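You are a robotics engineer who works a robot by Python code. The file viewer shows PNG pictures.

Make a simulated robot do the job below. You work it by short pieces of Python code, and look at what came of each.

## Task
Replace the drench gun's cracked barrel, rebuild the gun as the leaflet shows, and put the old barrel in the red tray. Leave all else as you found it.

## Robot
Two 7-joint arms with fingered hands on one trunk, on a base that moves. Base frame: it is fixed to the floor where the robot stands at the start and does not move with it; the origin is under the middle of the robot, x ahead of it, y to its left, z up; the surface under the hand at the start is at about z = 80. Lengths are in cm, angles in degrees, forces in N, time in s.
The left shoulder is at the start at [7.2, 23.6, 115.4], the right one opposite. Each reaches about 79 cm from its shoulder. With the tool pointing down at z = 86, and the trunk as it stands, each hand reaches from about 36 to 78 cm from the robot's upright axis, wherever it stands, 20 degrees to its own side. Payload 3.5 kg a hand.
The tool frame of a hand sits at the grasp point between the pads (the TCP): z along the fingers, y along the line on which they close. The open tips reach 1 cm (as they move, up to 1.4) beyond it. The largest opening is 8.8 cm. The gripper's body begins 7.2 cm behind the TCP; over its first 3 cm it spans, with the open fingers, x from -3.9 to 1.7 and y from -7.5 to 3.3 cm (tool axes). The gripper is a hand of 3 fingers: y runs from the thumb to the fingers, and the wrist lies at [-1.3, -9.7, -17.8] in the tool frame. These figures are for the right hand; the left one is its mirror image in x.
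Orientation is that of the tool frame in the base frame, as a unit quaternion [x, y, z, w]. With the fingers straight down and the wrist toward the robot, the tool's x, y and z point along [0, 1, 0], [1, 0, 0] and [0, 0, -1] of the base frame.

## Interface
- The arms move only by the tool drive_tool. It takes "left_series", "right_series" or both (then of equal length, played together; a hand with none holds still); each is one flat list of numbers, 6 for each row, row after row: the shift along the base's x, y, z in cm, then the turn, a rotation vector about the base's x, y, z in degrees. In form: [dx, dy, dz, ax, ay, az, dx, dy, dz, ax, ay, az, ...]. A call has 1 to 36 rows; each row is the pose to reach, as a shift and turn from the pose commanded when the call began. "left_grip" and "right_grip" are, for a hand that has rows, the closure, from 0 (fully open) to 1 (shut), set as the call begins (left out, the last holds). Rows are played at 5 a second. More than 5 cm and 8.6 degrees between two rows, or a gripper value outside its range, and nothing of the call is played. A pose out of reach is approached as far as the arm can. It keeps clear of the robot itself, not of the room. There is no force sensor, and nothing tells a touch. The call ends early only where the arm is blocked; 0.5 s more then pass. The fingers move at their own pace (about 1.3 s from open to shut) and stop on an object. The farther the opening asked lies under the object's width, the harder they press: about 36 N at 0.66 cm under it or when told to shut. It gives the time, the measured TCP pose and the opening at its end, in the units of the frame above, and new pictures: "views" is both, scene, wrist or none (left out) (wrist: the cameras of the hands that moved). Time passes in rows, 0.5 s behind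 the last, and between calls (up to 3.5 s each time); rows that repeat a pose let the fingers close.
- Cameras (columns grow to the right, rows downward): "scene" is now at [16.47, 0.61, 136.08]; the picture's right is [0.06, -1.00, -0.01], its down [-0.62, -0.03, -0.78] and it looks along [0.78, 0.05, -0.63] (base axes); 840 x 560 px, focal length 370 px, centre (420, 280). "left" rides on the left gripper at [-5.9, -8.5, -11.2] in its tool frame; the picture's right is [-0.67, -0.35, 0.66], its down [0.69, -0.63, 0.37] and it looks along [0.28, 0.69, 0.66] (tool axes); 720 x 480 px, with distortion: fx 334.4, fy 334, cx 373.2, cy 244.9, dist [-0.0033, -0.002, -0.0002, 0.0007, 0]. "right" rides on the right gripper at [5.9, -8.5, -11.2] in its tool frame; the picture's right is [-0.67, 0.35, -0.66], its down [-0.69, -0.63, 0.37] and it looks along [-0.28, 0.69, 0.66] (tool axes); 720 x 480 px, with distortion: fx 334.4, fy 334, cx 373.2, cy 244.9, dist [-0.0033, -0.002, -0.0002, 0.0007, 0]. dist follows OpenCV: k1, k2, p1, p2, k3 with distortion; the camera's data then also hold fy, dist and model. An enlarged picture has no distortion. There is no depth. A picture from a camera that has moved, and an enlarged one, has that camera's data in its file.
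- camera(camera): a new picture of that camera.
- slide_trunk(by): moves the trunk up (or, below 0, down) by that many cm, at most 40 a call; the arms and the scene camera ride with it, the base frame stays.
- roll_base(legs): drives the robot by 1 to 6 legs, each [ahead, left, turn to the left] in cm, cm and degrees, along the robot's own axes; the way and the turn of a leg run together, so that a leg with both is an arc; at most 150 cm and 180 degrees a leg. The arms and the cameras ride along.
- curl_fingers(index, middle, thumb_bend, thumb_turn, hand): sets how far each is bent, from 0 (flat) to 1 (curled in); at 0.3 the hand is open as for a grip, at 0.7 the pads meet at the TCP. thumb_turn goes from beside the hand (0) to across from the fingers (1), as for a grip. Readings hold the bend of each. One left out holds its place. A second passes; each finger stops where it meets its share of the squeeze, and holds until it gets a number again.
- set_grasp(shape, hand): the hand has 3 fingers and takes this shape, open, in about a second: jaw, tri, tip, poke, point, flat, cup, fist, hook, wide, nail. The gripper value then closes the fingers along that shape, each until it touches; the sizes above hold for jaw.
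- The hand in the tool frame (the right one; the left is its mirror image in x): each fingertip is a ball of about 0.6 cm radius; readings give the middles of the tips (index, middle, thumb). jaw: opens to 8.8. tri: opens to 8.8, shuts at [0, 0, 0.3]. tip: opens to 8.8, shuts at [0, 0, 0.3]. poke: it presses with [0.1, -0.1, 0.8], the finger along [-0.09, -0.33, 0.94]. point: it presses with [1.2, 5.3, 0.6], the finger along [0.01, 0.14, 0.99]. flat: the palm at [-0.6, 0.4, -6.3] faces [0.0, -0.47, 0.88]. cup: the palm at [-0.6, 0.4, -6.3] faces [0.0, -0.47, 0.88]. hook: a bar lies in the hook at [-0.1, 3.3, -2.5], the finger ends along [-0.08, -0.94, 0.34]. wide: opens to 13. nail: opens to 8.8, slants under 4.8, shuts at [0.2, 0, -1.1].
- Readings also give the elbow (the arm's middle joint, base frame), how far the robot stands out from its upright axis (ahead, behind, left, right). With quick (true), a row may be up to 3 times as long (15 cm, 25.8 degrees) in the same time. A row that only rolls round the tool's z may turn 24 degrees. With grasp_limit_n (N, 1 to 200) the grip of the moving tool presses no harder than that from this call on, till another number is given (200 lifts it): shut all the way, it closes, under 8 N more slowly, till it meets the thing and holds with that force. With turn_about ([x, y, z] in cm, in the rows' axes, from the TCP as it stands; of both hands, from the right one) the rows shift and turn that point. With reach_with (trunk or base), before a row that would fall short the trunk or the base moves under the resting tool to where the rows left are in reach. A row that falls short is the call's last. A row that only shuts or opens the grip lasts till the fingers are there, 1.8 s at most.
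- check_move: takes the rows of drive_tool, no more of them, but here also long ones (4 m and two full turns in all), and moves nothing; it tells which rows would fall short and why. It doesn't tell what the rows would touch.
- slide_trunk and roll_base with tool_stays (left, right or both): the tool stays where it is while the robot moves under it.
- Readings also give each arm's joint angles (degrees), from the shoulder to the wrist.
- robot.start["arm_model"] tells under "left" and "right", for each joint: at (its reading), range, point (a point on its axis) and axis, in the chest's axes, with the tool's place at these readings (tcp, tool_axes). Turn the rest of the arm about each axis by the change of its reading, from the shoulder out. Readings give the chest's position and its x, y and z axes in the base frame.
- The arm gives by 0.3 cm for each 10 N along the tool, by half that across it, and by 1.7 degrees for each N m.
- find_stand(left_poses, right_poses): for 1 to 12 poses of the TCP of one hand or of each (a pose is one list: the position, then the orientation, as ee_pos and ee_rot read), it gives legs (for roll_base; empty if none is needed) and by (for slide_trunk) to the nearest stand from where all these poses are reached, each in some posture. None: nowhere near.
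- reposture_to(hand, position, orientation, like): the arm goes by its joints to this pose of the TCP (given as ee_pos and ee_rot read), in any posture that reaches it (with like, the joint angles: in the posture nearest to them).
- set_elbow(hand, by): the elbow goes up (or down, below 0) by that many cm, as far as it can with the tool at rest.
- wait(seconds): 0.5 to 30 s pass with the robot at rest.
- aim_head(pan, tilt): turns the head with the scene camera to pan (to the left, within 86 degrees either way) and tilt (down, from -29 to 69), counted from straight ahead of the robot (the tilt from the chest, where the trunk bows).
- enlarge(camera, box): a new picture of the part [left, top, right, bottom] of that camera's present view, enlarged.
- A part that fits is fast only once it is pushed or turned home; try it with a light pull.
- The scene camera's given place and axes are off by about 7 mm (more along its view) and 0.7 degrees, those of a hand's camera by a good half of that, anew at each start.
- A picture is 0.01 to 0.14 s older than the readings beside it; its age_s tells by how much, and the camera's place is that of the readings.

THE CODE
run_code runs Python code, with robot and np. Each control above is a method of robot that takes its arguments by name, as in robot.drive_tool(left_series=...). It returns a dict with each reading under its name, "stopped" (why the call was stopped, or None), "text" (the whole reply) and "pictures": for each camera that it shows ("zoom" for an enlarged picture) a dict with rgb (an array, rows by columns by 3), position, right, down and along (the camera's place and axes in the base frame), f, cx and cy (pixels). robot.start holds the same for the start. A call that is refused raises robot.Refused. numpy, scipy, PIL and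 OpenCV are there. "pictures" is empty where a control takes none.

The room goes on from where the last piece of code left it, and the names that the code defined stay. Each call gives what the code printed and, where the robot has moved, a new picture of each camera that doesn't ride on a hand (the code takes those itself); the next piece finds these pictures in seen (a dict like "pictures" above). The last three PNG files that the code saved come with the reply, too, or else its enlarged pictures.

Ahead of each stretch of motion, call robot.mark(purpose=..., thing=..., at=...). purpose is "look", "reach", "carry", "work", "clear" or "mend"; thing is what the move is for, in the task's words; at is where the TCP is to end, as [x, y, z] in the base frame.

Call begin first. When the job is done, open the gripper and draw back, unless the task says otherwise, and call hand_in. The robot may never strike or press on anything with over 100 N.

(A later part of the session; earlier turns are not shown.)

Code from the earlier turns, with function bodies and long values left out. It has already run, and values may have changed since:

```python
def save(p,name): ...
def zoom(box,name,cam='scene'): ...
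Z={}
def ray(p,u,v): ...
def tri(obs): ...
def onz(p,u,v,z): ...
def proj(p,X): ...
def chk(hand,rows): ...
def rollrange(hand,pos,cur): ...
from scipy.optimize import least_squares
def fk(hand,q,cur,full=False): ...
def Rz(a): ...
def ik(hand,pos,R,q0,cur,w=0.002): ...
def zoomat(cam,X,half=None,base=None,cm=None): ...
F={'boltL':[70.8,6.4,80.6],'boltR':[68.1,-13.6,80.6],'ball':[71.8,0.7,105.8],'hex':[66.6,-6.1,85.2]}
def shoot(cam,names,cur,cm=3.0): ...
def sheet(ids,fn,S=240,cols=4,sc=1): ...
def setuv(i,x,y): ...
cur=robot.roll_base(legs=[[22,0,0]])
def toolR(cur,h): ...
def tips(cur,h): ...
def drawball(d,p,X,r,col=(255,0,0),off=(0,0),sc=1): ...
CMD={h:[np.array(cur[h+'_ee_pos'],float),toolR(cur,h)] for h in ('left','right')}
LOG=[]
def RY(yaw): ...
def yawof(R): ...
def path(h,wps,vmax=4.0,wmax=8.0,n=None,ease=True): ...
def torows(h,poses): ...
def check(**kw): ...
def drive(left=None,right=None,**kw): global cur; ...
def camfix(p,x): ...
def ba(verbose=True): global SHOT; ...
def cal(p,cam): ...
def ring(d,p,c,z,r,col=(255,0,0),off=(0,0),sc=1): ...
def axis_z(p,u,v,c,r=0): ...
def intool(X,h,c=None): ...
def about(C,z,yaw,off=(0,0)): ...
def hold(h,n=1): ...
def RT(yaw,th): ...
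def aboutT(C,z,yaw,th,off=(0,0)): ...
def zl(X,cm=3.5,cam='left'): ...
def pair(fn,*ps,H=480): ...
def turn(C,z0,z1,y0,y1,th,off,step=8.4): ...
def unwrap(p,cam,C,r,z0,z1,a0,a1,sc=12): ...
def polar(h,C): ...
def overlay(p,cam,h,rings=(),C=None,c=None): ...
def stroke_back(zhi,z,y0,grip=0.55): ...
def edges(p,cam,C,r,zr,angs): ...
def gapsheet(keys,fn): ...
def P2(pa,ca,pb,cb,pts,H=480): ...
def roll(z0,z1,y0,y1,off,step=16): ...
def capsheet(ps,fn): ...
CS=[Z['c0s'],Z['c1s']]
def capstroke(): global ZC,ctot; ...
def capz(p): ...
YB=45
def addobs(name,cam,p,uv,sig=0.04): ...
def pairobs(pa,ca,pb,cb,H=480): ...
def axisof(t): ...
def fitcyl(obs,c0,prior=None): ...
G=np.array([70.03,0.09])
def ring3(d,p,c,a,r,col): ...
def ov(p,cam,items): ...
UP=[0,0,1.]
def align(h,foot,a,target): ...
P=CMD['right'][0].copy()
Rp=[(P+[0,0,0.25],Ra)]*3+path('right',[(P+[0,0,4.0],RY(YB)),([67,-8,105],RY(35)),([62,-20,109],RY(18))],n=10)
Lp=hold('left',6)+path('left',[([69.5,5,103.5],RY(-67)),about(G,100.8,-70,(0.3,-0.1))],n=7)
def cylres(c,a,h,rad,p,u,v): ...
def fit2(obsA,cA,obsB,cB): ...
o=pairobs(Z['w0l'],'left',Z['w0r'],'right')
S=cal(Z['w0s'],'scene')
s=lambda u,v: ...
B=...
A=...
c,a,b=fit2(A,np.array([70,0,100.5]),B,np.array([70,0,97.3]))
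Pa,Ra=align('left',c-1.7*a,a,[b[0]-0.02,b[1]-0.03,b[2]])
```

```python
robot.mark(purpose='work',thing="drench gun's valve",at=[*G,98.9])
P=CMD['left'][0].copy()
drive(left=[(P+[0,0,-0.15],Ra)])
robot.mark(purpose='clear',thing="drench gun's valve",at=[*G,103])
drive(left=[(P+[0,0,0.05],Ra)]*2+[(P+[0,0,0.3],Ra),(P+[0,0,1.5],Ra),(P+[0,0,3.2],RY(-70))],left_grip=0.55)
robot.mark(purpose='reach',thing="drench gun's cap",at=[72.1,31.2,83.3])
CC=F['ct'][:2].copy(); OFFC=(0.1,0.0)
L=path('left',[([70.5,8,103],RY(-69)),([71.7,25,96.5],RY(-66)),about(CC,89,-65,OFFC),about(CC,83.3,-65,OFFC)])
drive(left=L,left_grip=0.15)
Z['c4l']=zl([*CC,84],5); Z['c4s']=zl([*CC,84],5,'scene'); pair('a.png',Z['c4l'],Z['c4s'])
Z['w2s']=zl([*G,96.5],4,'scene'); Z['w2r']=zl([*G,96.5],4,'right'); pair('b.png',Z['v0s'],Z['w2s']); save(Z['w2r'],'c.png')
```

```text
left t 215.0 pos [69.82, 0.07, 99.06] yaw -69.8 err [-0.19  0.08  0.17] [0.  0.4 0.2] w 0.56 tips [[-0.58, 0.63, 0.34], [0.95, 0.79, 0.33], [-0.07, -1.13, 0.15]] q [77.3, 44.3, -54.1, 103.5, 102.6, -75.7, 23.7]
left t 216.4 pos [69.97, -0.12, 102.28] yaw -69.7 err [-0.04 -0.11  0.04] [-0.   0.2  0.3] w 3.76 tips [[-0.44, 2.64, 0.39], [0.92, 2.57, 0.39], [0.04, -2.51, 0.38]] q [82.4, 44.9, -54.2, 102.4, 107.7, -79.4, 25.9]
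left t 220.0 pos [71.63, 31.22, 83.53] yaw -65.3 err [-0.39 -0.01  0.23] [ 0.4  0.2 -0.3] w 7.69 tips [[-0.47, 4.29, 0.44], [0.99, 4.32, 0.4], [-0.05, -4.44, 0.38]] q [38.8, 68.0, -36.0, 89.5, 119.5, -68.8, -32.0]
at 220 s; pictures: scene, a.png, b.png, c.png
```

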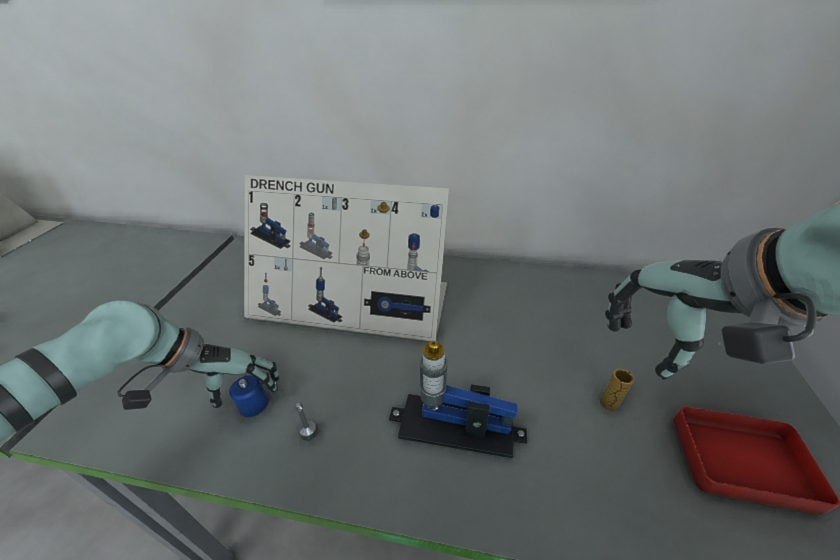

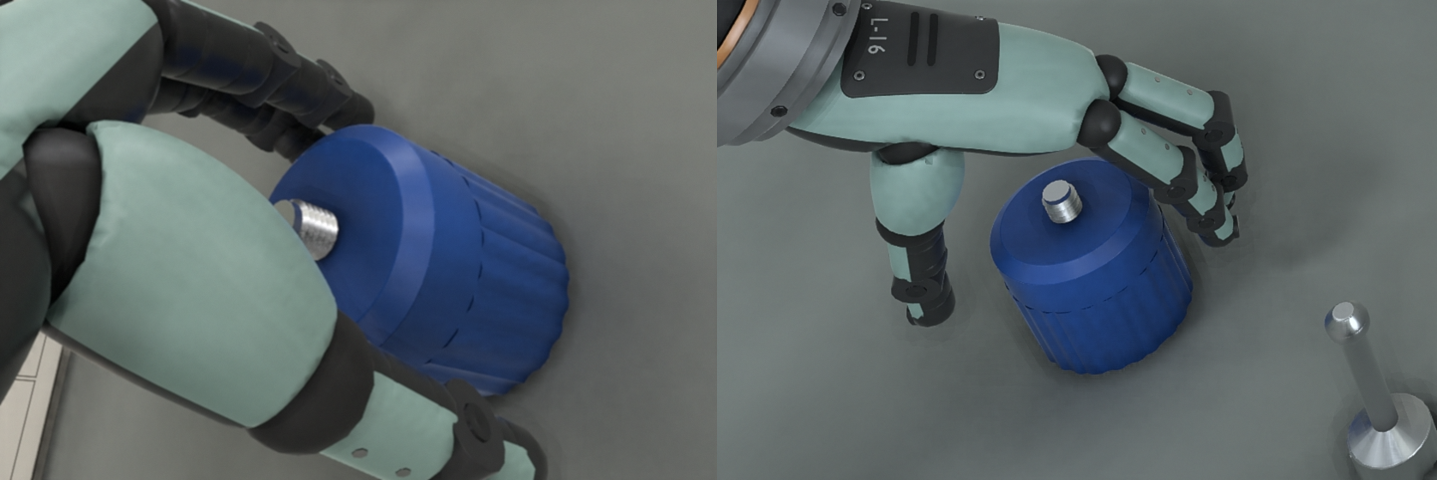

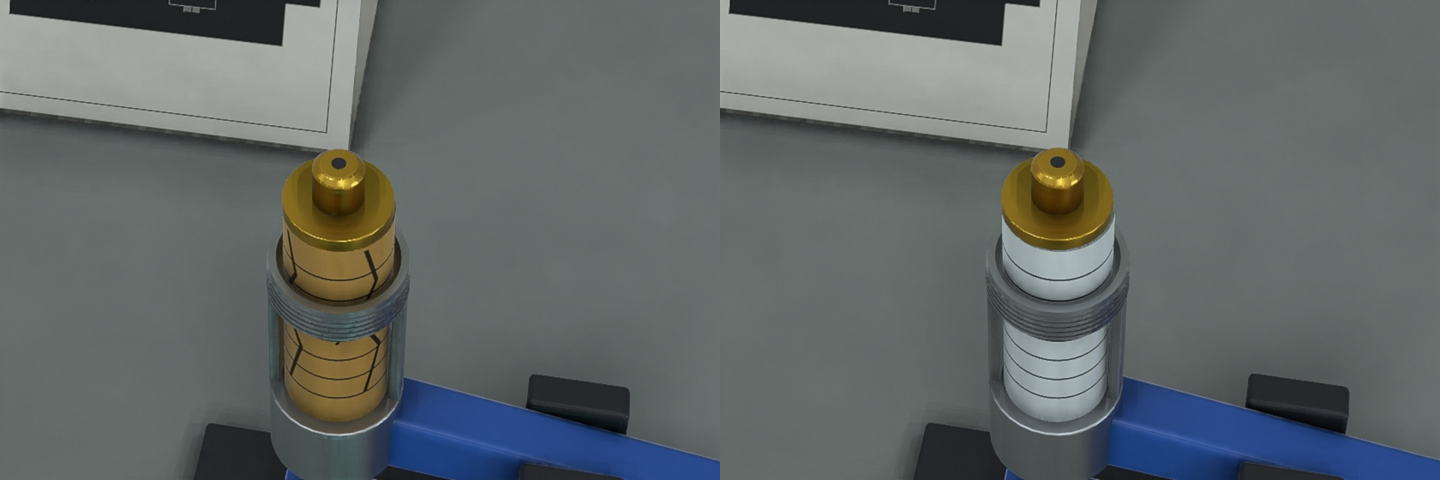

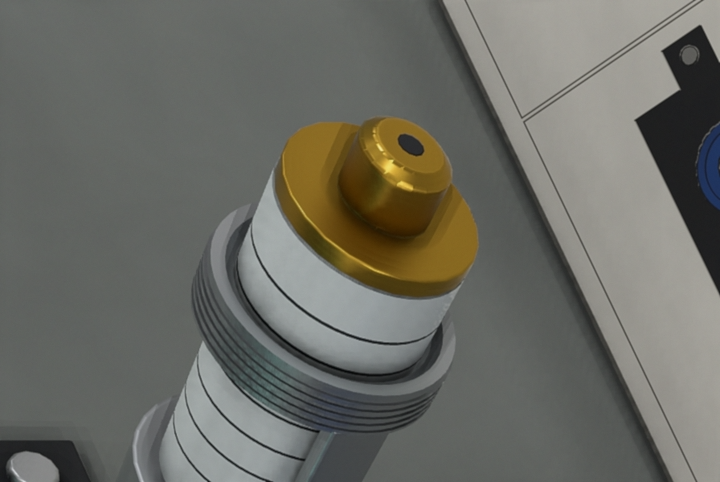

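```python
P=CMD['left'][0]+[0.25,0.08,-0.1]
drive(left=[(P,RY(-65))]*6,left_grip=1.0,grasp_limit_n=20); polar('left',CC)
robot.mark(purpose='carry',thing="drench gun's cap",at=[*G,98.3])
Pg,Rg=about(G,103.8,25,OFFC); Pg=Pg+[0.1,0.05,0]
L=path('left',[(P+[0,0,4],RY(-65)),([71.5,25,96.5],RY(-48)),([70.5,10,105.5],RY(-8)),(Pg+[0,1,1.5],RY(21)),(Pg,Rg)])
check(left=L)
drive(left=L)
Z['k0l']=zl([*G,100],5.5); Z['k0s']=zl([*G,99],6,'scene'); Z['k0r']=zl([*G,100.5],6.5,'right'); pair('a.png',Z['k0l'],Z['k0r']); save(Z['k0s'],'b.png')
```

```text
left t 221.6 pos [72.13, 31.3, 83.32] yaw -65.3 err [-0.14 -0.01  0.12] [ 0.3  0.3 -0.3] w 4.55 tips [[-0.49, 2.55, 0.45], [0.92, 2.46, 0.43], [-0.06, -3.28, 0.34]] q [39.3, 67.2, -36.2, 88.1, 119.6, -69.2, -32.6]
  tips r [2.57 2.62 3.3 ] ang [-10.  21. 181.] z [82.85 82.87 83.  ]
['every row is in reach']
left t 225.6 pos [69.83, 0.03, 103.68] yaw 24.9 err [-0.34 -0.02 -0.12] [-0.1  0.1 -0.1] w 3.93 tips [[-0.44, 2.43, 0.28], [0.83, 2.14, 0.28], [0.06, -3.22, 0.34]] q [111.6, 34.5, -82.6, 103.0, 113.3, -120.2, 156.8]
at 226 s; pictures: scene, a.png, b.png
```

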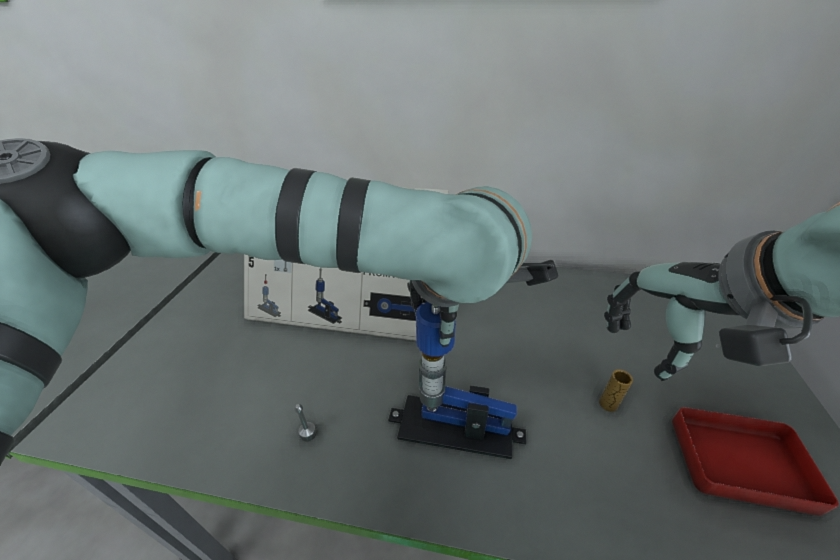

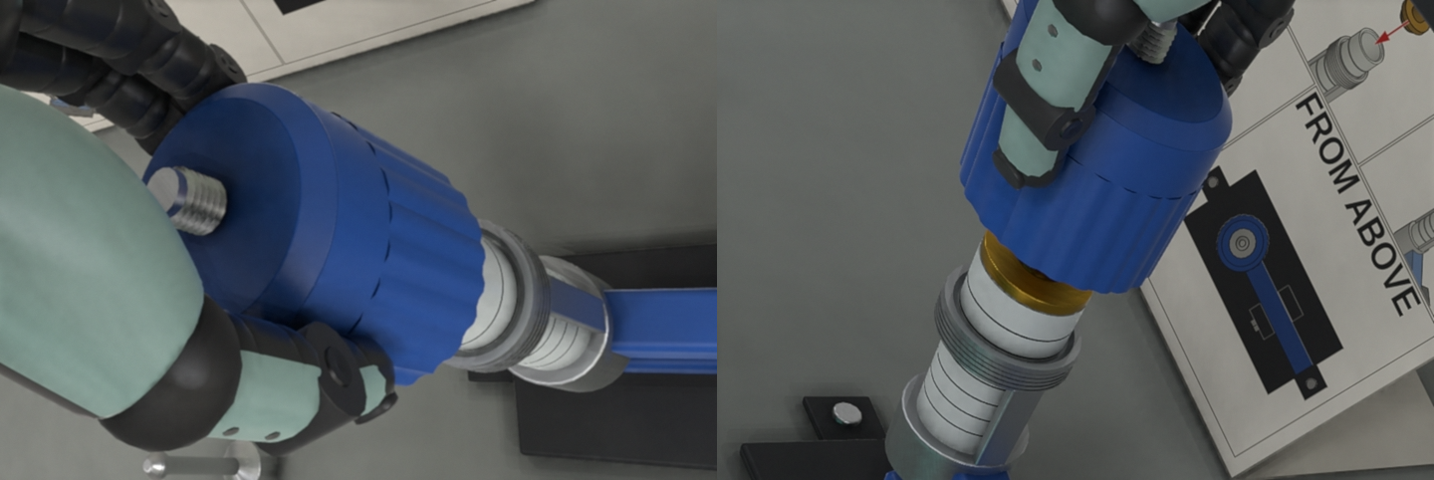

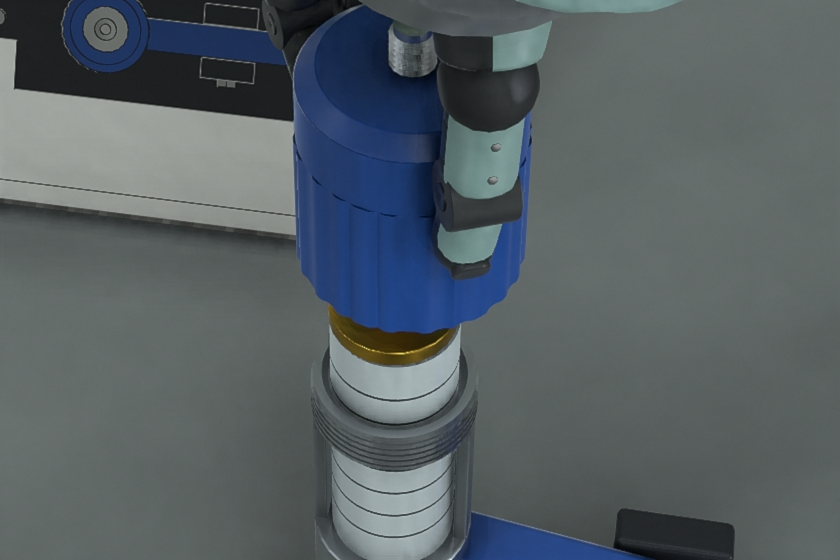

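```python
o=pairobs(Z['k0l'],'left',Z['k0r'],'right'); S=cal(Z['k0s'],'scene'); s=lambda u,v:(S,u,v)
A=[(1.1,0,o(163,187))]+[(-0.42,2.42,q) for q in (o(332,170),o(1175,151),o(1231,115),s(405,162),s(294,80))]+[(-1.93,2.43,q) for q in (o(388,200),o(372,298),o(350,122),o(1130,190),o(1185,196),s(400,215),s(325,190))]+[(-5.37,2.45,q) for q in (o(484,260),o(440,365),o(1110,293),o(1040,272),s(410,333))]+[(None,2.44,q) for q in (o(310,100),o(420,165),o(985,100),o(1175,235),s(295,140),s(297,220),s(528,180))]+[(0,0.5,o(1155,63)),(0,0.5,s(413,77))]
B=[(0,1.95,q) for q in (o(534,290),o(485,370),o(940,295),o(1030,366),o(1080,340),s(394,438),s(312,385),s(477,385))]+[(-5.5,1.95,q) for q in (o(612,320),o(903,410),o(960,463))]+[(None,1.95,s(316,480)),(None,1.95,s(470,480))]
c,a,b=fit2(A,np.array([69.5,0,105.7]),B,np.array([70,0.1,95.35])); foot=c-5.37*a; print('foot',foot.round(2),intool(c,'left'))
items=[(c-.42*a,a,2.42,(255,0,0)),(c-1.93*a,a,2.43,(255,0,0)),(foot,a,2.45,(255,0,0)),(b,UP,1.95,(0,255,0))]
pair('a.png',ov(Z['k0l'],'left',items),ov(Z['k0r'],'right',items)); save(ov(Z['k0s'],'scene',items),'b.png')
```

```text
A [ 69.58  -0.29 105.67] tilt [1.1 0.8] B [69.75 -0.04 95.69] cam shifts [-0.01  0.12 -0.   -0.05 -0.14  0.02  0.06  0.02 -0.02] 
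 res [-0.    0.03  0.03 -0.07  0.06 -0.01  0.01 -0.02 -0.02  0.02  0.03 -0.
 -0.01 -0.01  0.02 -0.02 -0.04  0.02  0.04  0.04 -0.01 -0.05 -0.02  0.05
 -0.01  0.02  0.03 -0.07 -0.04 -0.01 -0.01  0.04 -0.05 -0.05 -0.01  0.01
 -0.01  0.1  -0.07  0.02 -0.07 -0.08]
foot [ 69.48  -0.36 100.3 ] [-0.19 -0.36 -1.99]
at 226 s; pictures: a.png, b.png
```

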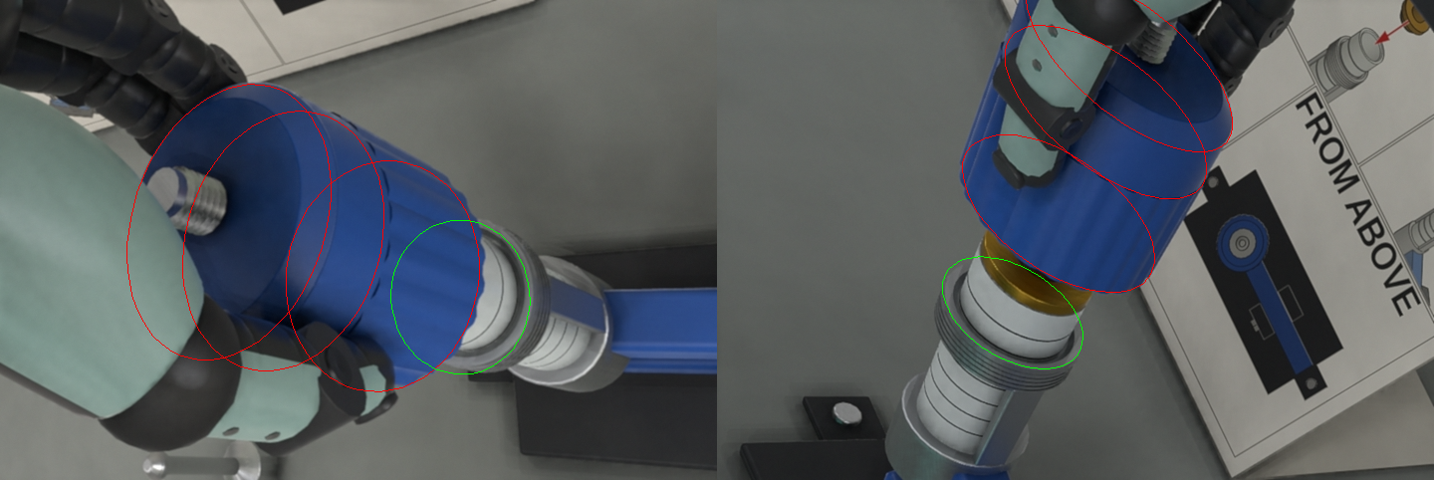

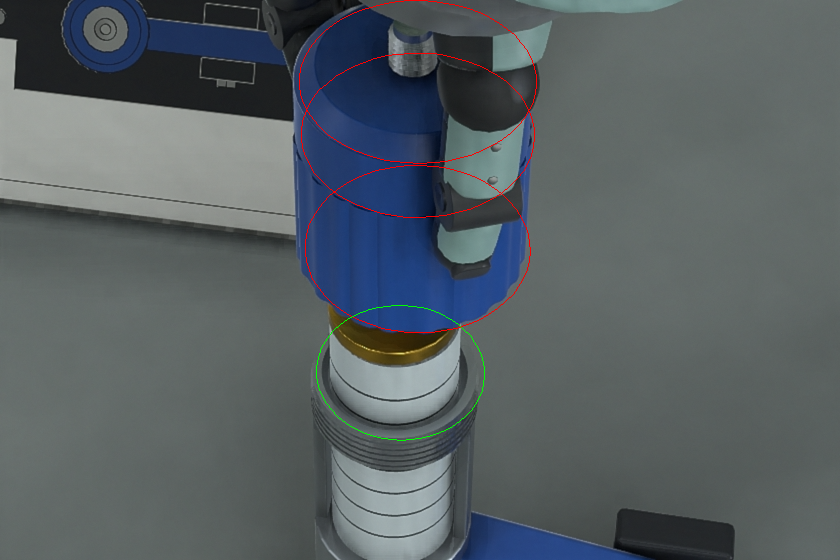

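```python
def fit2(obsA,cA,obsB,cB,zA=None,zB=None):
    cams=list({id(o[2][0]) for o in obsA+obsB})
    def f(x):
        r=[]
        for obs,c,a in ((obsA,x[:3],axisof(x[3:5])),(obsB,x[5:8],np.array([0,0,1.]))):
            for h,rad,(p,u,v) in obs:
                i=cams.index(id(p)); q=dict(p); q['position']=p['position']+x[8+3*i:11+3*i]
                r+=cylres(c,a,h,rad,q,u,v)
        return np.r_[r,x[8:]*0.3,x[3:5]*0.0005,0 if zA is None else (x[2]-zA)*0.5,0 if zB is None else (x[7]-zB)*2]
    s=least_squares(f,np.r_[cA,0,0,cB,np.zeros(3*len(cams))]); x=s.x
    print('A',x[:3].round(2),'tilt',x[3:5].round(1),'B',x[5:8].round(2),'cam shifts',x[8:].round(2),'rms',s.fun[:-4-3*len(cams)].std().round(3))
    return x[:3],axisof(x[3:5]),x[5:8]
c,a,b=fit2(A,np.array([69.5,0,105.7]),B,np.array([70,0.1,95.35]),cur['left_ee_pos'][2]+1.9,95.35); foot=c-5.37*a; print('foot',foot.round(2),intool(c,'left'),intool(foot,'left'))
```

```text
A [ 69.66  -0.24 105.49] tilt [1.2 1. ] B [69.87  0.02 95.36] cam shifts [ 0.04  0.12 -0.1  -0.08 -0.09 -0.05  0.03 -0.03 -0.1 ] rms 0.042
foot [ 69.55  -0.33 100.12] [-0.17 -0.27 -1.81] [-0.21 -0.4   3.56]
at 226 s; pictures: none, as the robot has not moved
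```

```python
Pa,Ra=align('left',foot,a,[b[0]+0.02,b[1],95.9])
drive(left=[(Pa+[0,0,dz],Ra) for dz in (3.9,3.1,2.1,1.1,0.4,0)])
Z['k1l']=zl([*G,96],5); Z['k1s']=zl([*G,95],5,'scene'); Z['k1r']=zl([*G,96],5.5,'right'); pair('a.png',Z['k1l'],Z['k1r']); save(Z['k1s'],'b.png')
```

```text
left t 227.2 pos [70.33, 0.29, 99.55] yaw 24.7 err [-0.11 -0.05 -0.04] [-0.5  0.3 -0.3] w 3.97 tips [[-0.44, 2.43, 0.28], [0.83, 2.14, 0.28], [-0.05, -3.2, 0.32]] q [107.6, 33.0, -85.4, 103.8, 106.7, -118.0, 158.2]
at 227 s; pictures: scene, a.png, b.png
```

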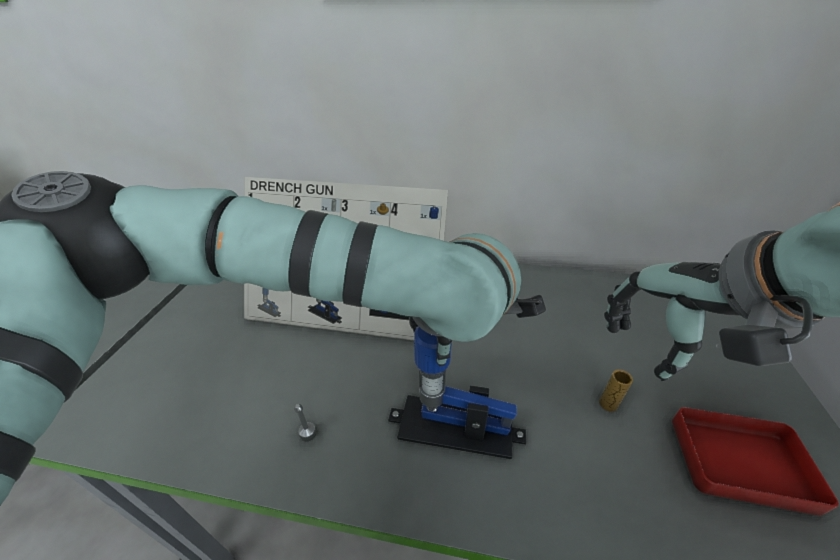

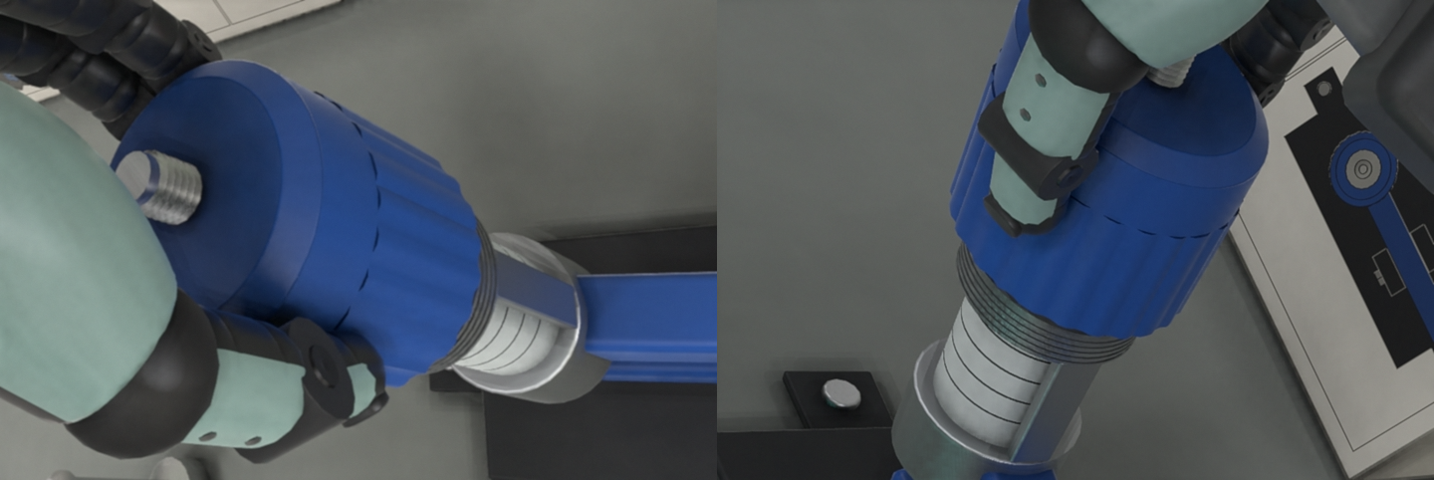

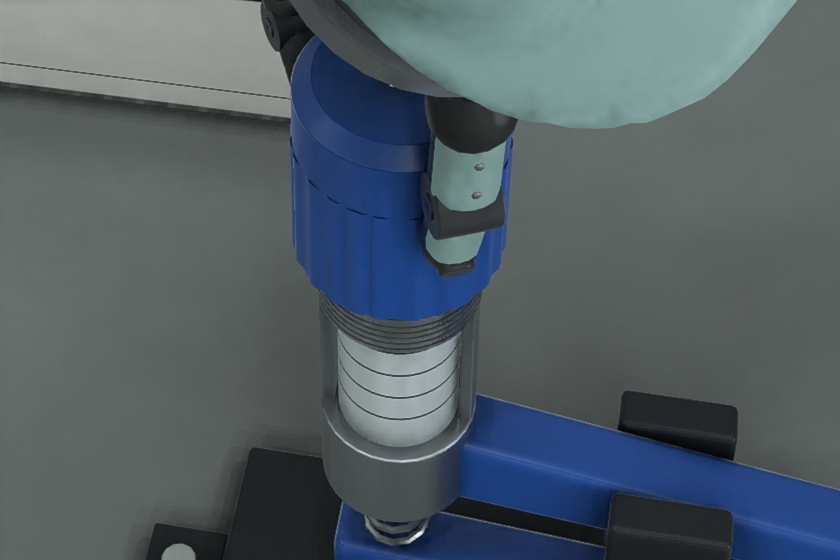

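```python
P=CMD['left'][0].copy()
drive(left=[(P+[0,0,dz],Ra) for dz in (-0.4,-0.8,-1.25)])
K=[zl([*G,94],6,'scene')]; print(capz(K[-1]))
capsheet([CS[0],CS[-2],K[-1]],'a.png'); pair('b.png',zl([*G,96],5),zl([*G,96],5.5,'right'))
```

```text
left t 228.3 pos [70.31, 0.32, 98.44] yaw 24.7 err [-0.13 -0.02  0.1 ] [-0.5  0.4 -0.3] w 3.96 tips [[-0.44, 2.43, 0.28], [0.83, 2.14, 0.28], [-0.05, -3.2, 0.32]] q [106.2, 32.8, -85.2, 103.9, 105.4, -118.2, 158.6]
4.17
px/cm 94.76923076923077
at 228 s; pictures: scene, a.png, b.png
```

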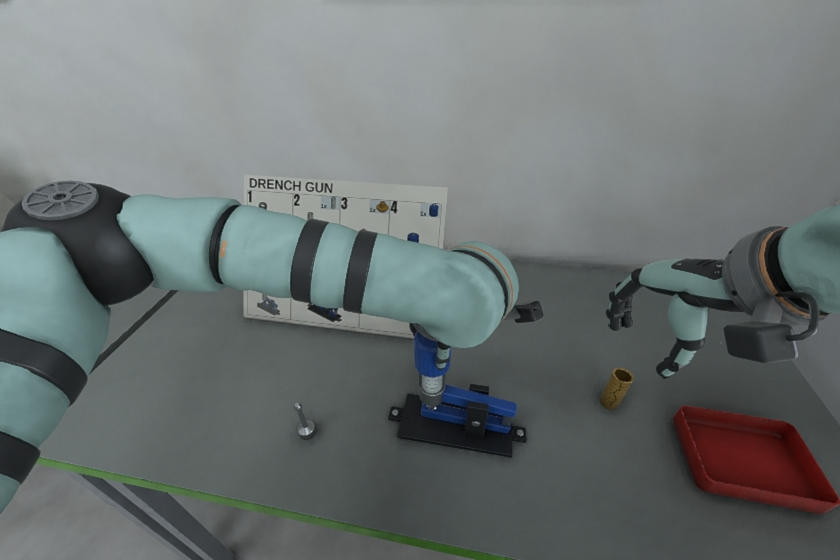

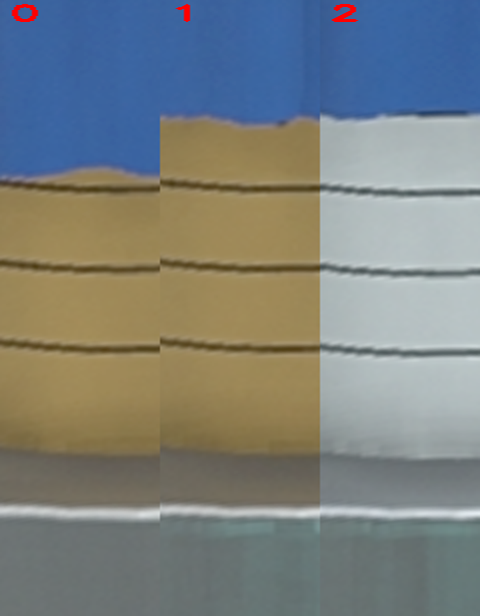

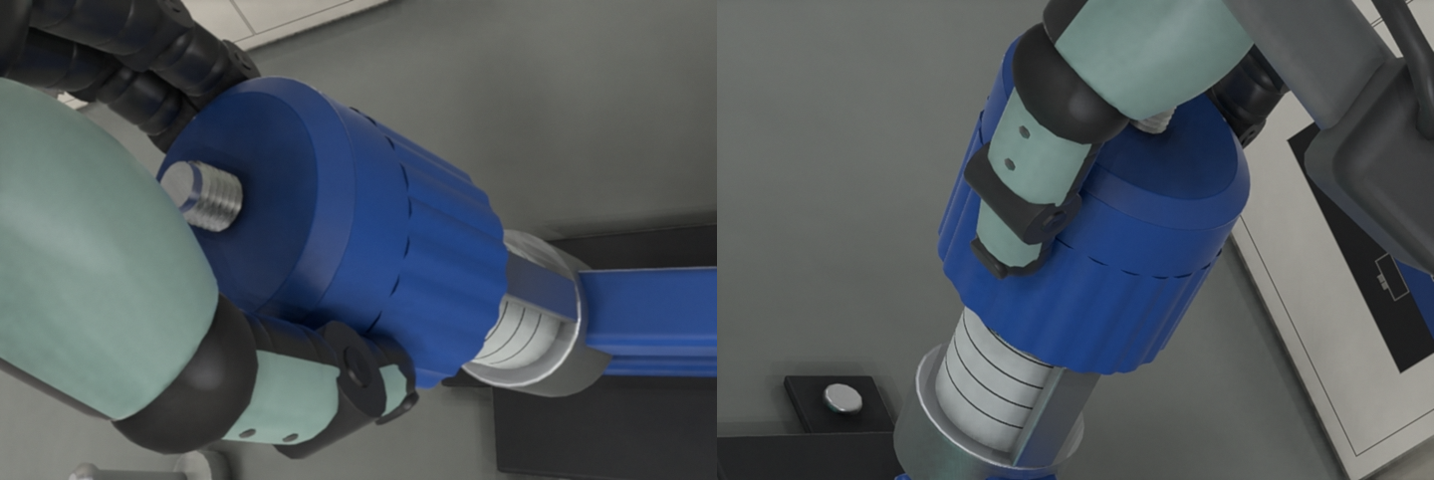

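```python
robot.mark(purpose='work',thing="drench gun's cap",at=[*G,97.7])
def turn_held(h,C0,C1,dyaw,dz,step=8.5):
    P,R=CMD[h]; n=int(np.ceil(abs(dyaw)/step)); out=[]
    C0=np.array([*C0,0.]); C1=np.array([*C1,0.])
    for k in np.arange(1,n+1)/n:
        Q=Rz(dyaw*k); out.append((C0+(C1-C0)*k+Q@(P-C0)+[0,0,dz*k],Q@R))
    return out
drive(left=turn_held('left',(70.15,0.10),(70.09,0.04),-162,-0.2)); polar('left',G)
K.append(zl([*G,94],6,'scene')); print([capz(p) for p in K])
capsheet([CS[0],CS[-2]]+K,'a.png'); pair('b.png',zl([*G,96],5),K[-1])
```

```text
left t 232.8 pos [69.75, -0.43, 98.26] yaw -137.0 err [-0.14 -0.15  0.12] [-0.1 -0.2 -0. ] w 3.8 tips [[-0.39, 2.34, 0.28], [1.03, 2.17, 0.26], [-0.05, -3.2, 0.32]] q [85.6, 29.0, -56.0, 68.5, 152.0, -114.0, -41.5]
  tips r [2.91 3.   2.64] ang [ -4.  24. 177.] z [98.03 98.06 97.86]
[np.float64(4.17), np.float64(4.088)]
px/cm 94.76923076923077
at 233 s; pictures: scene, a.png, b.png
```

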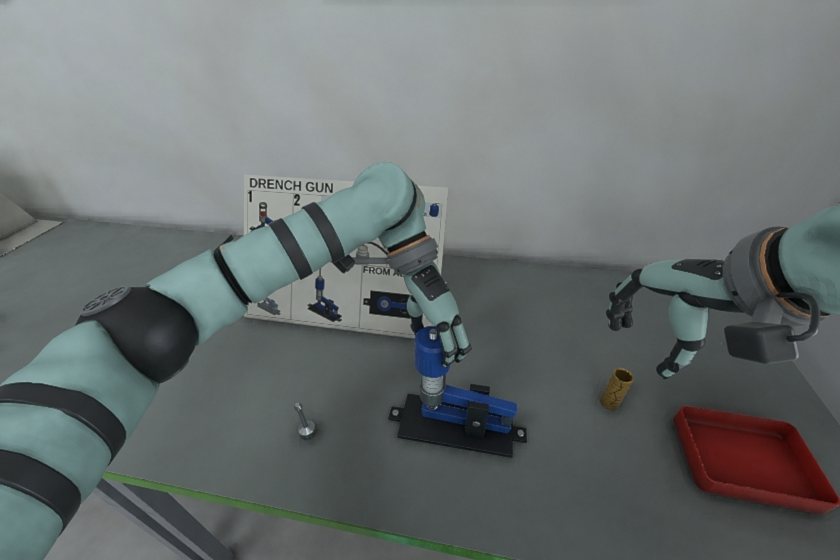

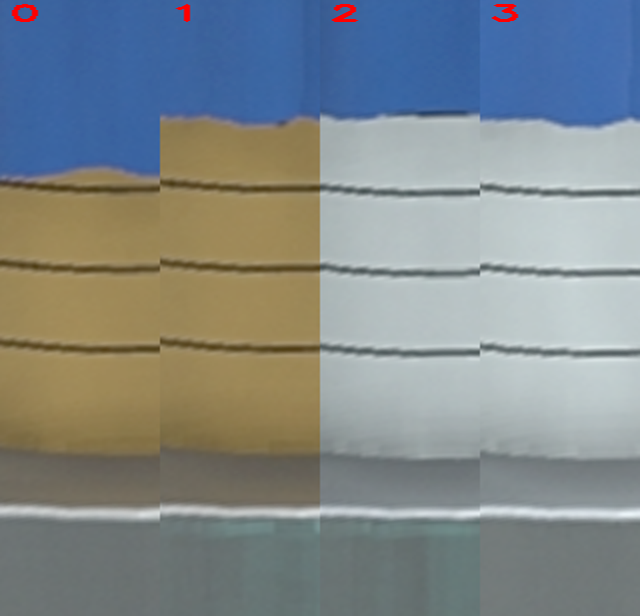

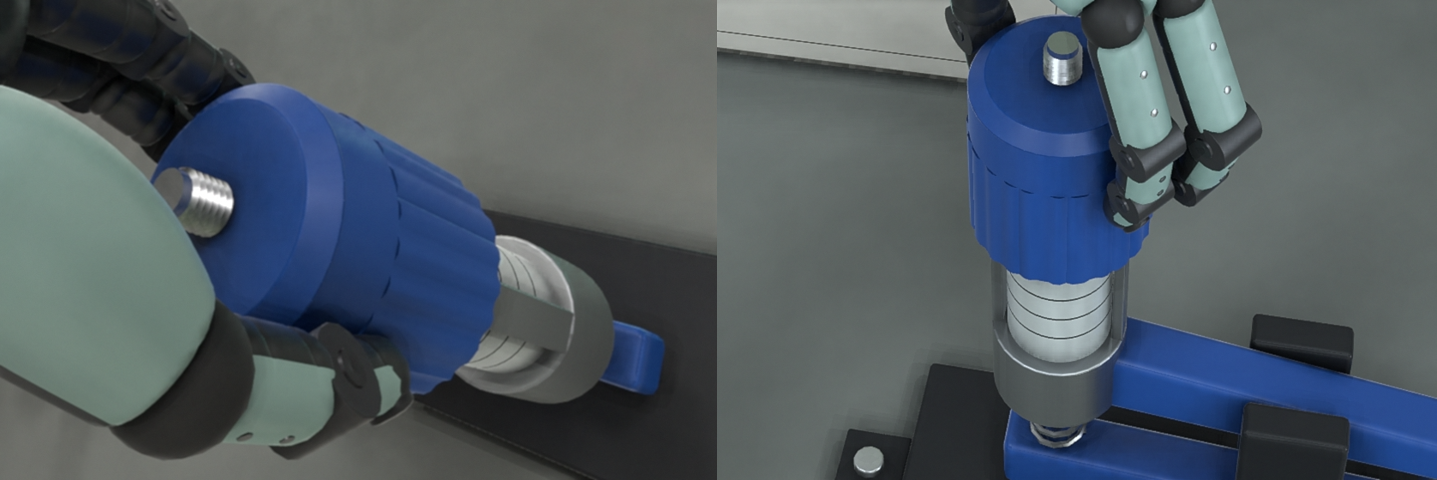

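```python
G=np.array([70.08,0.07]); OFFC=(0.05,0.0)   # commanded axis, with the arm's small bias
ZC=98.05; ctot=162
def capdown(first=False,y1=-137,force=20,step=18):
    global ZC,ctot
    pre=hold('left',2)+([about(G,ZC,-137,OFFC)] if first else [])
    drive(left=pre+roll(ZC,ZC,-137,25,OFFC,step=20),left_grip=0.25)
    drive(left=hold('left'),left_grip=1.0,grasp_limit_n=force)
    drive(left=roll(ZC,ZC-0.15,25,y1,OFFC,step=step)); ctot+=25-y1; ZC-=0.09
    K.append(zl([*G,94],6,'scene')); print('  total',ctot,'edge',capz(K[-1]))
for k in range(5):
    capdown(first=(k==0))
    if abs(LOG[-1][5][2])>0.7 or capz(K[-2])-capz(K[-1])<0.03: break
capsheet([CS[0]]+K[1:],'a.png'); pair('b.png',zl([*G,96],5),K[-1])
```

```text
left t 236.8 pos [70.13, -0.0, 98.13] yaw 24.9 err [ 0.03 -0.02  0.08] [ 0.1  0.1 -0.1] w 6.55 tips [[-0.52, 3.9, 0.28], [0.87, 3.92, 0.32], [0.07, -3.99, 0.25]] q [108.1, 32.5, -87.5, 103.9, 105.8, -114.6, 158.1]
left t 238.1 pos [70.05, 0.05, 98.19] yaw 24.9 err [-0.05  0.03  0.14] [-0.   0.2 -0.1] w 4.35 tips [[-0.52, 2.8, 0.45], [0.88, 2.64, 0.32], [-0.04, -2.86, 0.24]] q [108.2, 32.5, -87.5, 103.8, 106.0, -114.7, 157.8]
left t 240.7 pos [70.04, 0.04, 97.98] yaw -137.0 err [-0.01 -0.07  0.08] [ 0.  0. -0.] w 3.91 tips [[-0.6, 2.78, 0.3], [0.98, 2.73, 0.39], [0.08, -2.67, 0.18]] q [86.0, 29.2, -57.3, 68.3, 151.6, -113.9, -41.5]
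  total 324 edge 3.987
left t 244.4 pos [70.13, 0.06, 97.99] yaw 24.9 err [0.03 0.04 0.03] [-0.1 -0.1 -0.1] w 6.78 tips [[-0.56, 3.96, 0.45], [0.85, 3.88, 0.3], [0.02, -4.0, 0.42]] q [108.4, 32.3, -88.2, 103.7, 105.3, -113.8, 157.7]
left t 245.9 pos [70.12, 0.05, 97.95] yaw 24.8 err [ 0.02  0.03 -0.01] [ 0.   0.  -0.2] w 4.29 tips [[-0.52, 2.67, 0.36], [0.87, 2.63, 0.26], [0.01, -2.91, 0.28]] q [108.4, 32.2, -88.2, 103.6, 105.3, -113.9, 157.6]
left t 248.3 pos [69.88, -0.03, 97.88] yaw -137.2 err [-0.17 -0.14  0.07] [ 0.1 -0.  -0.2] w 3.87 tips [[-0.4, 2.7, 0.22], [0.87, 2.63, 0.26], [0.03, -2.82, 0.21]] q [86.2, 29.5, -58.4, 68.5, 151.9, -113.1, -42.4]
  total 486 edge 3.891
left t 252.0 pos [69.98, -0.06, 97.84] yaw 24.9 err [-0.12 -0.08 -0.03] [-0.1  0.1 -0.1] w 6.75 tips [[-0.5, 3.88, 0.35], [0.89, 3.95, 0.43], [0.07, -3.93, 0.23]] q [108.7, 32.3, -88.9, 103.7, 105.1, -112.8, 157.5]
left t 253.5 pos [69.99, -0.05, 97.85] yaw 24.9 err [-0.11 -0.07 -0.02] [-0.1  0.1 -0.1] w 4.22 tips [[-0.52, 2.73, 0.33], [1.04, 2.58, 0.37], [-0.03, -2.85, 0.26]] q [108.7, 32.3, -88.9, 103.7, 105.2, -112.8, 157.5]
left t 255.9 pos [70.03, 0.01, 97.71] yaw -137.1 err [-0.02 -0.1  -0.01] [-0.  -0.4 -0.1] w 3.88 tips [[-0.52, 2.73, 0.33], [0.91, 2.62, 0.26], [0.0, -2.81, 0.19]] q [86.5, 29.8, -59.2, 68.5, 151.8, -111.9, -43.3]
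  total 648 edge 3.804
left t 259.6 pos [70.0, -0.01, 97.75] yaw 25.1 err [-0.1  -0.03 -0.03] [-0.2 -0.   0.1] w 6.67 tips [[-0.5, 3.83, 0.38], [0.92, 3.94, 0.4], [0.07, -4.06, 0.25]] q [110.1, 32.2, -90.7, 103.8, 105.1, -110.9, 157.4]
left t 261.3 pos [69.99, 0.04, 97.67] yaw 24.7 err [-0.11  0.02 -0.11] [ 0.1  0.1 -0.3] w 4.0 tips [[-0.52, 2.77, 0.24], [0.96, 2.64, 0.3], [0.1, -2.85, 0.1]] q [109.9, 32.2, -90.7, 103.8, 104.9, -110.9, 157.2]
left t 263.6 pos [69.96, 0.07, 97.77] yaw -137.2 err [-0.09 -0.04  0.14] [ 0.1  0.3 -0.2] w 3.85 tips [[-0.54, 2.67, 0.33], [0.91, 2.69, 0.33], [0.28, -2.83, 0.16]] q [87.0, 30.0, -60.6, 68.3, 152.8, -111.4, -44.1]
  total 810 edge 3.715
left t 267.3 pos [70.0, 0.05, 97.73] yaw 24.9 err [-0.1   0.03  0.04] [-0.1 -0.1 -0.1] w 6.7 tips [[-0.51, 3.93, 0.28], [1.04, 3.89, 0.33], [-0.04, -4.06, 0.36]] q [110.4, 32.2, -91.5, 103.7, 104.6, -109.5, 156.9]
left t 268.9 pos [70.07, 0.02, 97.62] yaw 24.9 err [-0.03 -0.   -0.07] [ 0.   0.  -0.1] w 4.07 tips [[-0.53, 2.74, 0.29], [0.94, 2.73, 0.33], [-0.07, -2.76, 0.2]] q [110.4, 32.0, -91.6, 103.6, 104.6, -109.6, 157.0]
left t 271.4 pos [70.03, 0.02, 97.55] yaw -137.0 err [-0.02 -0.09  0.01] [-0.1  0.  -0. ] w 3.89 tips [[-0.53, 2.74, 0.29], [1.13, 2.77, 0.3], [0.01, -2.69, 0.28]] q [87.1, 30.2, -61.2, 68.4, 152.6, -110.4, -44.9]
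  total 972 edge 3.658
px/cm 94.76923076923077
at 271 s; pictures: scene, a.png, b.png
```

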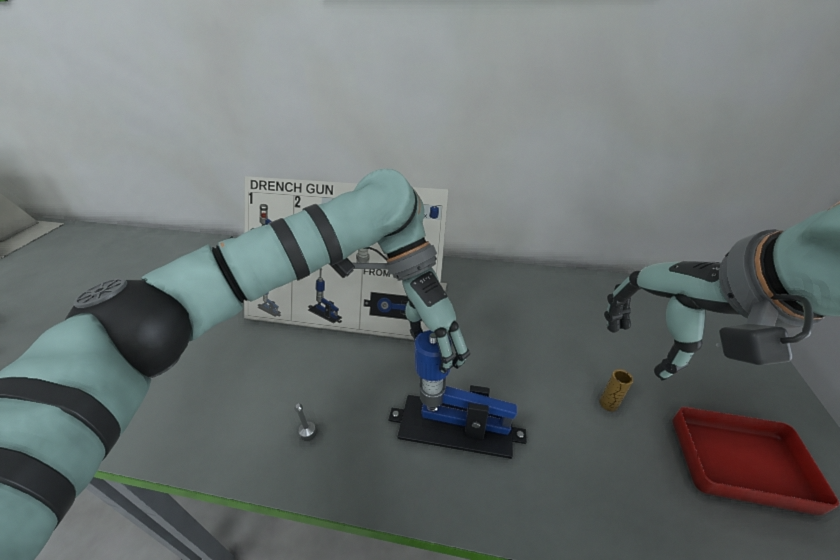

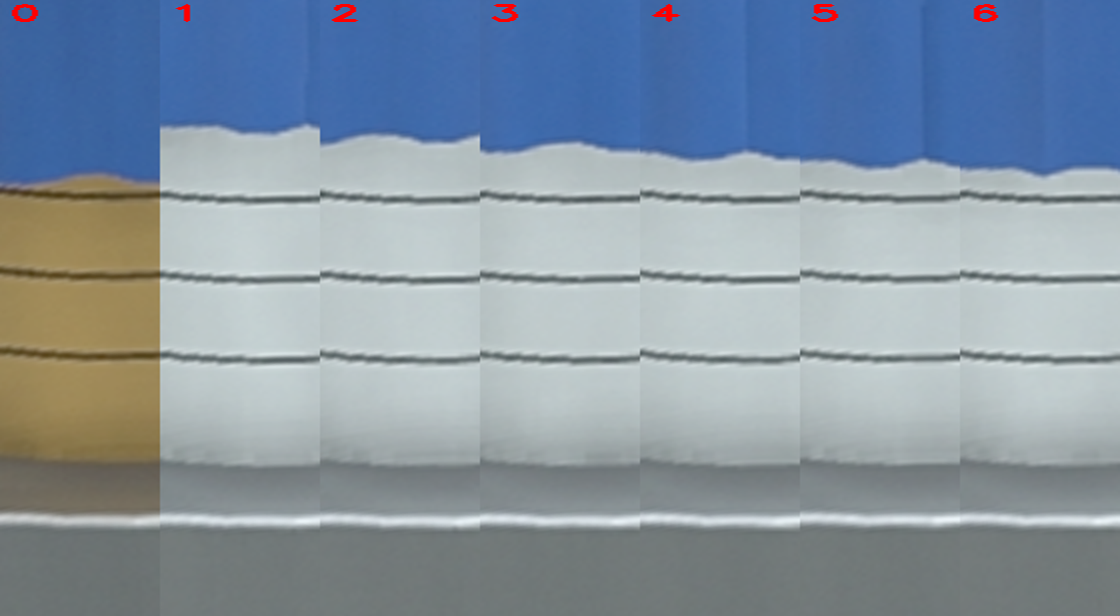

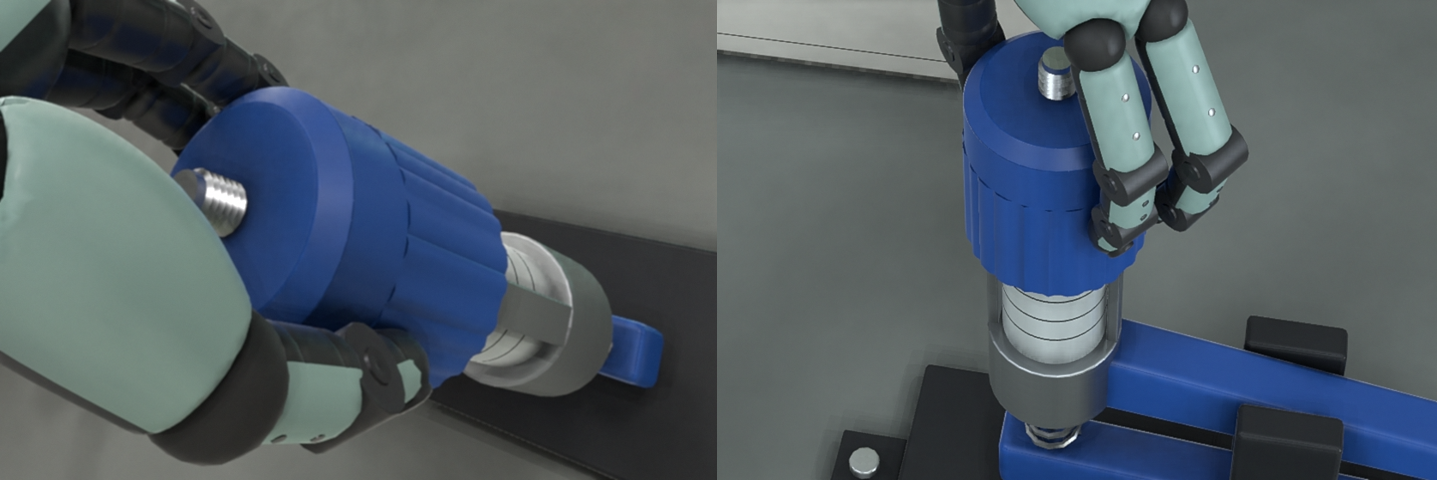

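```python
drive(left=hold('left',2)+roll(ZC,ZC,-137,25,OFFC,step=20),left_grip=0.25)
drive(left=hold('left'),left_grip=1.0,grasp_limit_n=26)
BOX=[330,230,520,400]
T=[robot.enlarge(camera='left',box=BOX)['pictures']['zoom']]
y=25
for dy in (100,25,25):
    drive(left=roll(ZC,ZC-0.05,y,y-dy,OFFC,step=14 if dy>50 else 8)); y-=dy; ZC-=0.03; ctot+=dy
    T.append(robot.enlarge(camera='left',box=BOX)['pictures']['zoom'])
    K.append(zl([*G,94],6,'scene')); print('  total',ctot,'edge',capz(K[-1]))
    if LOG[-1][5][2]>0.7: break
pair('a.png',*T[:2]); pair('b.png',*T[-2:])
```

```text
left t 275.1 pos [70.02, -0.07, 97.52] yaw 25.2 err [-0.08 -0.09 -0.08] [-0.2  0.1  0.2] w 6.69 tips [[-0.58, 3.95, 0.38], [0.91, 3.82, 0.39], [-0.03, -3.93, 0.31]] q [111.3, 32.0, -92.5, 103.7, 104.8, -108.3, 156.9]
left t 276.6 pos [69.91, -0.09, 97.54] yaw 24.9 err [-0.19 -0.11 -0.06] [-0.2  0.4 -0.1] w 4.21 tips [[-0.63, 2.82, 0.36], [0.83, 2.7, 0.35], [-0.05, -2.75, 0.12]] q [111.4, 31.9, -92.5, 103.5, 104.9, -108.3, 156.6]
left t 278.8 pos [69.97, 0.05, 97.42] yaw -74.7 err [-0.06 -0.01 -0.13] [-0.2 -0.3  0.3] w 3.69 tips [[-0.63, 2.82, 0.36], [0.96, 2.7, 0.39], [-0.28, -2.79, 0.23]] q [85.9, 48.1, -68.1, 101.5, 108.2, -63.2, 12.7]
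  total 1072 edge 3.549
left t 280.2 pos [70.11, -0.09, 97.65] yaw -99.3 err [ 0.08 -0.17  0.13] [0.  0.  0.7] w 3.67 tips [[-0.36, 2.73, 0.34], [1.15, 2.52, 0.38], [-0.61, -2.73, 0.16]] q [83.9, 42.3, -63.0, 89.5, 129.0, -77.3, -17.8]
  total 1097 edge 3.572
at 280 s; pictures: scene, a.png, b.png
```

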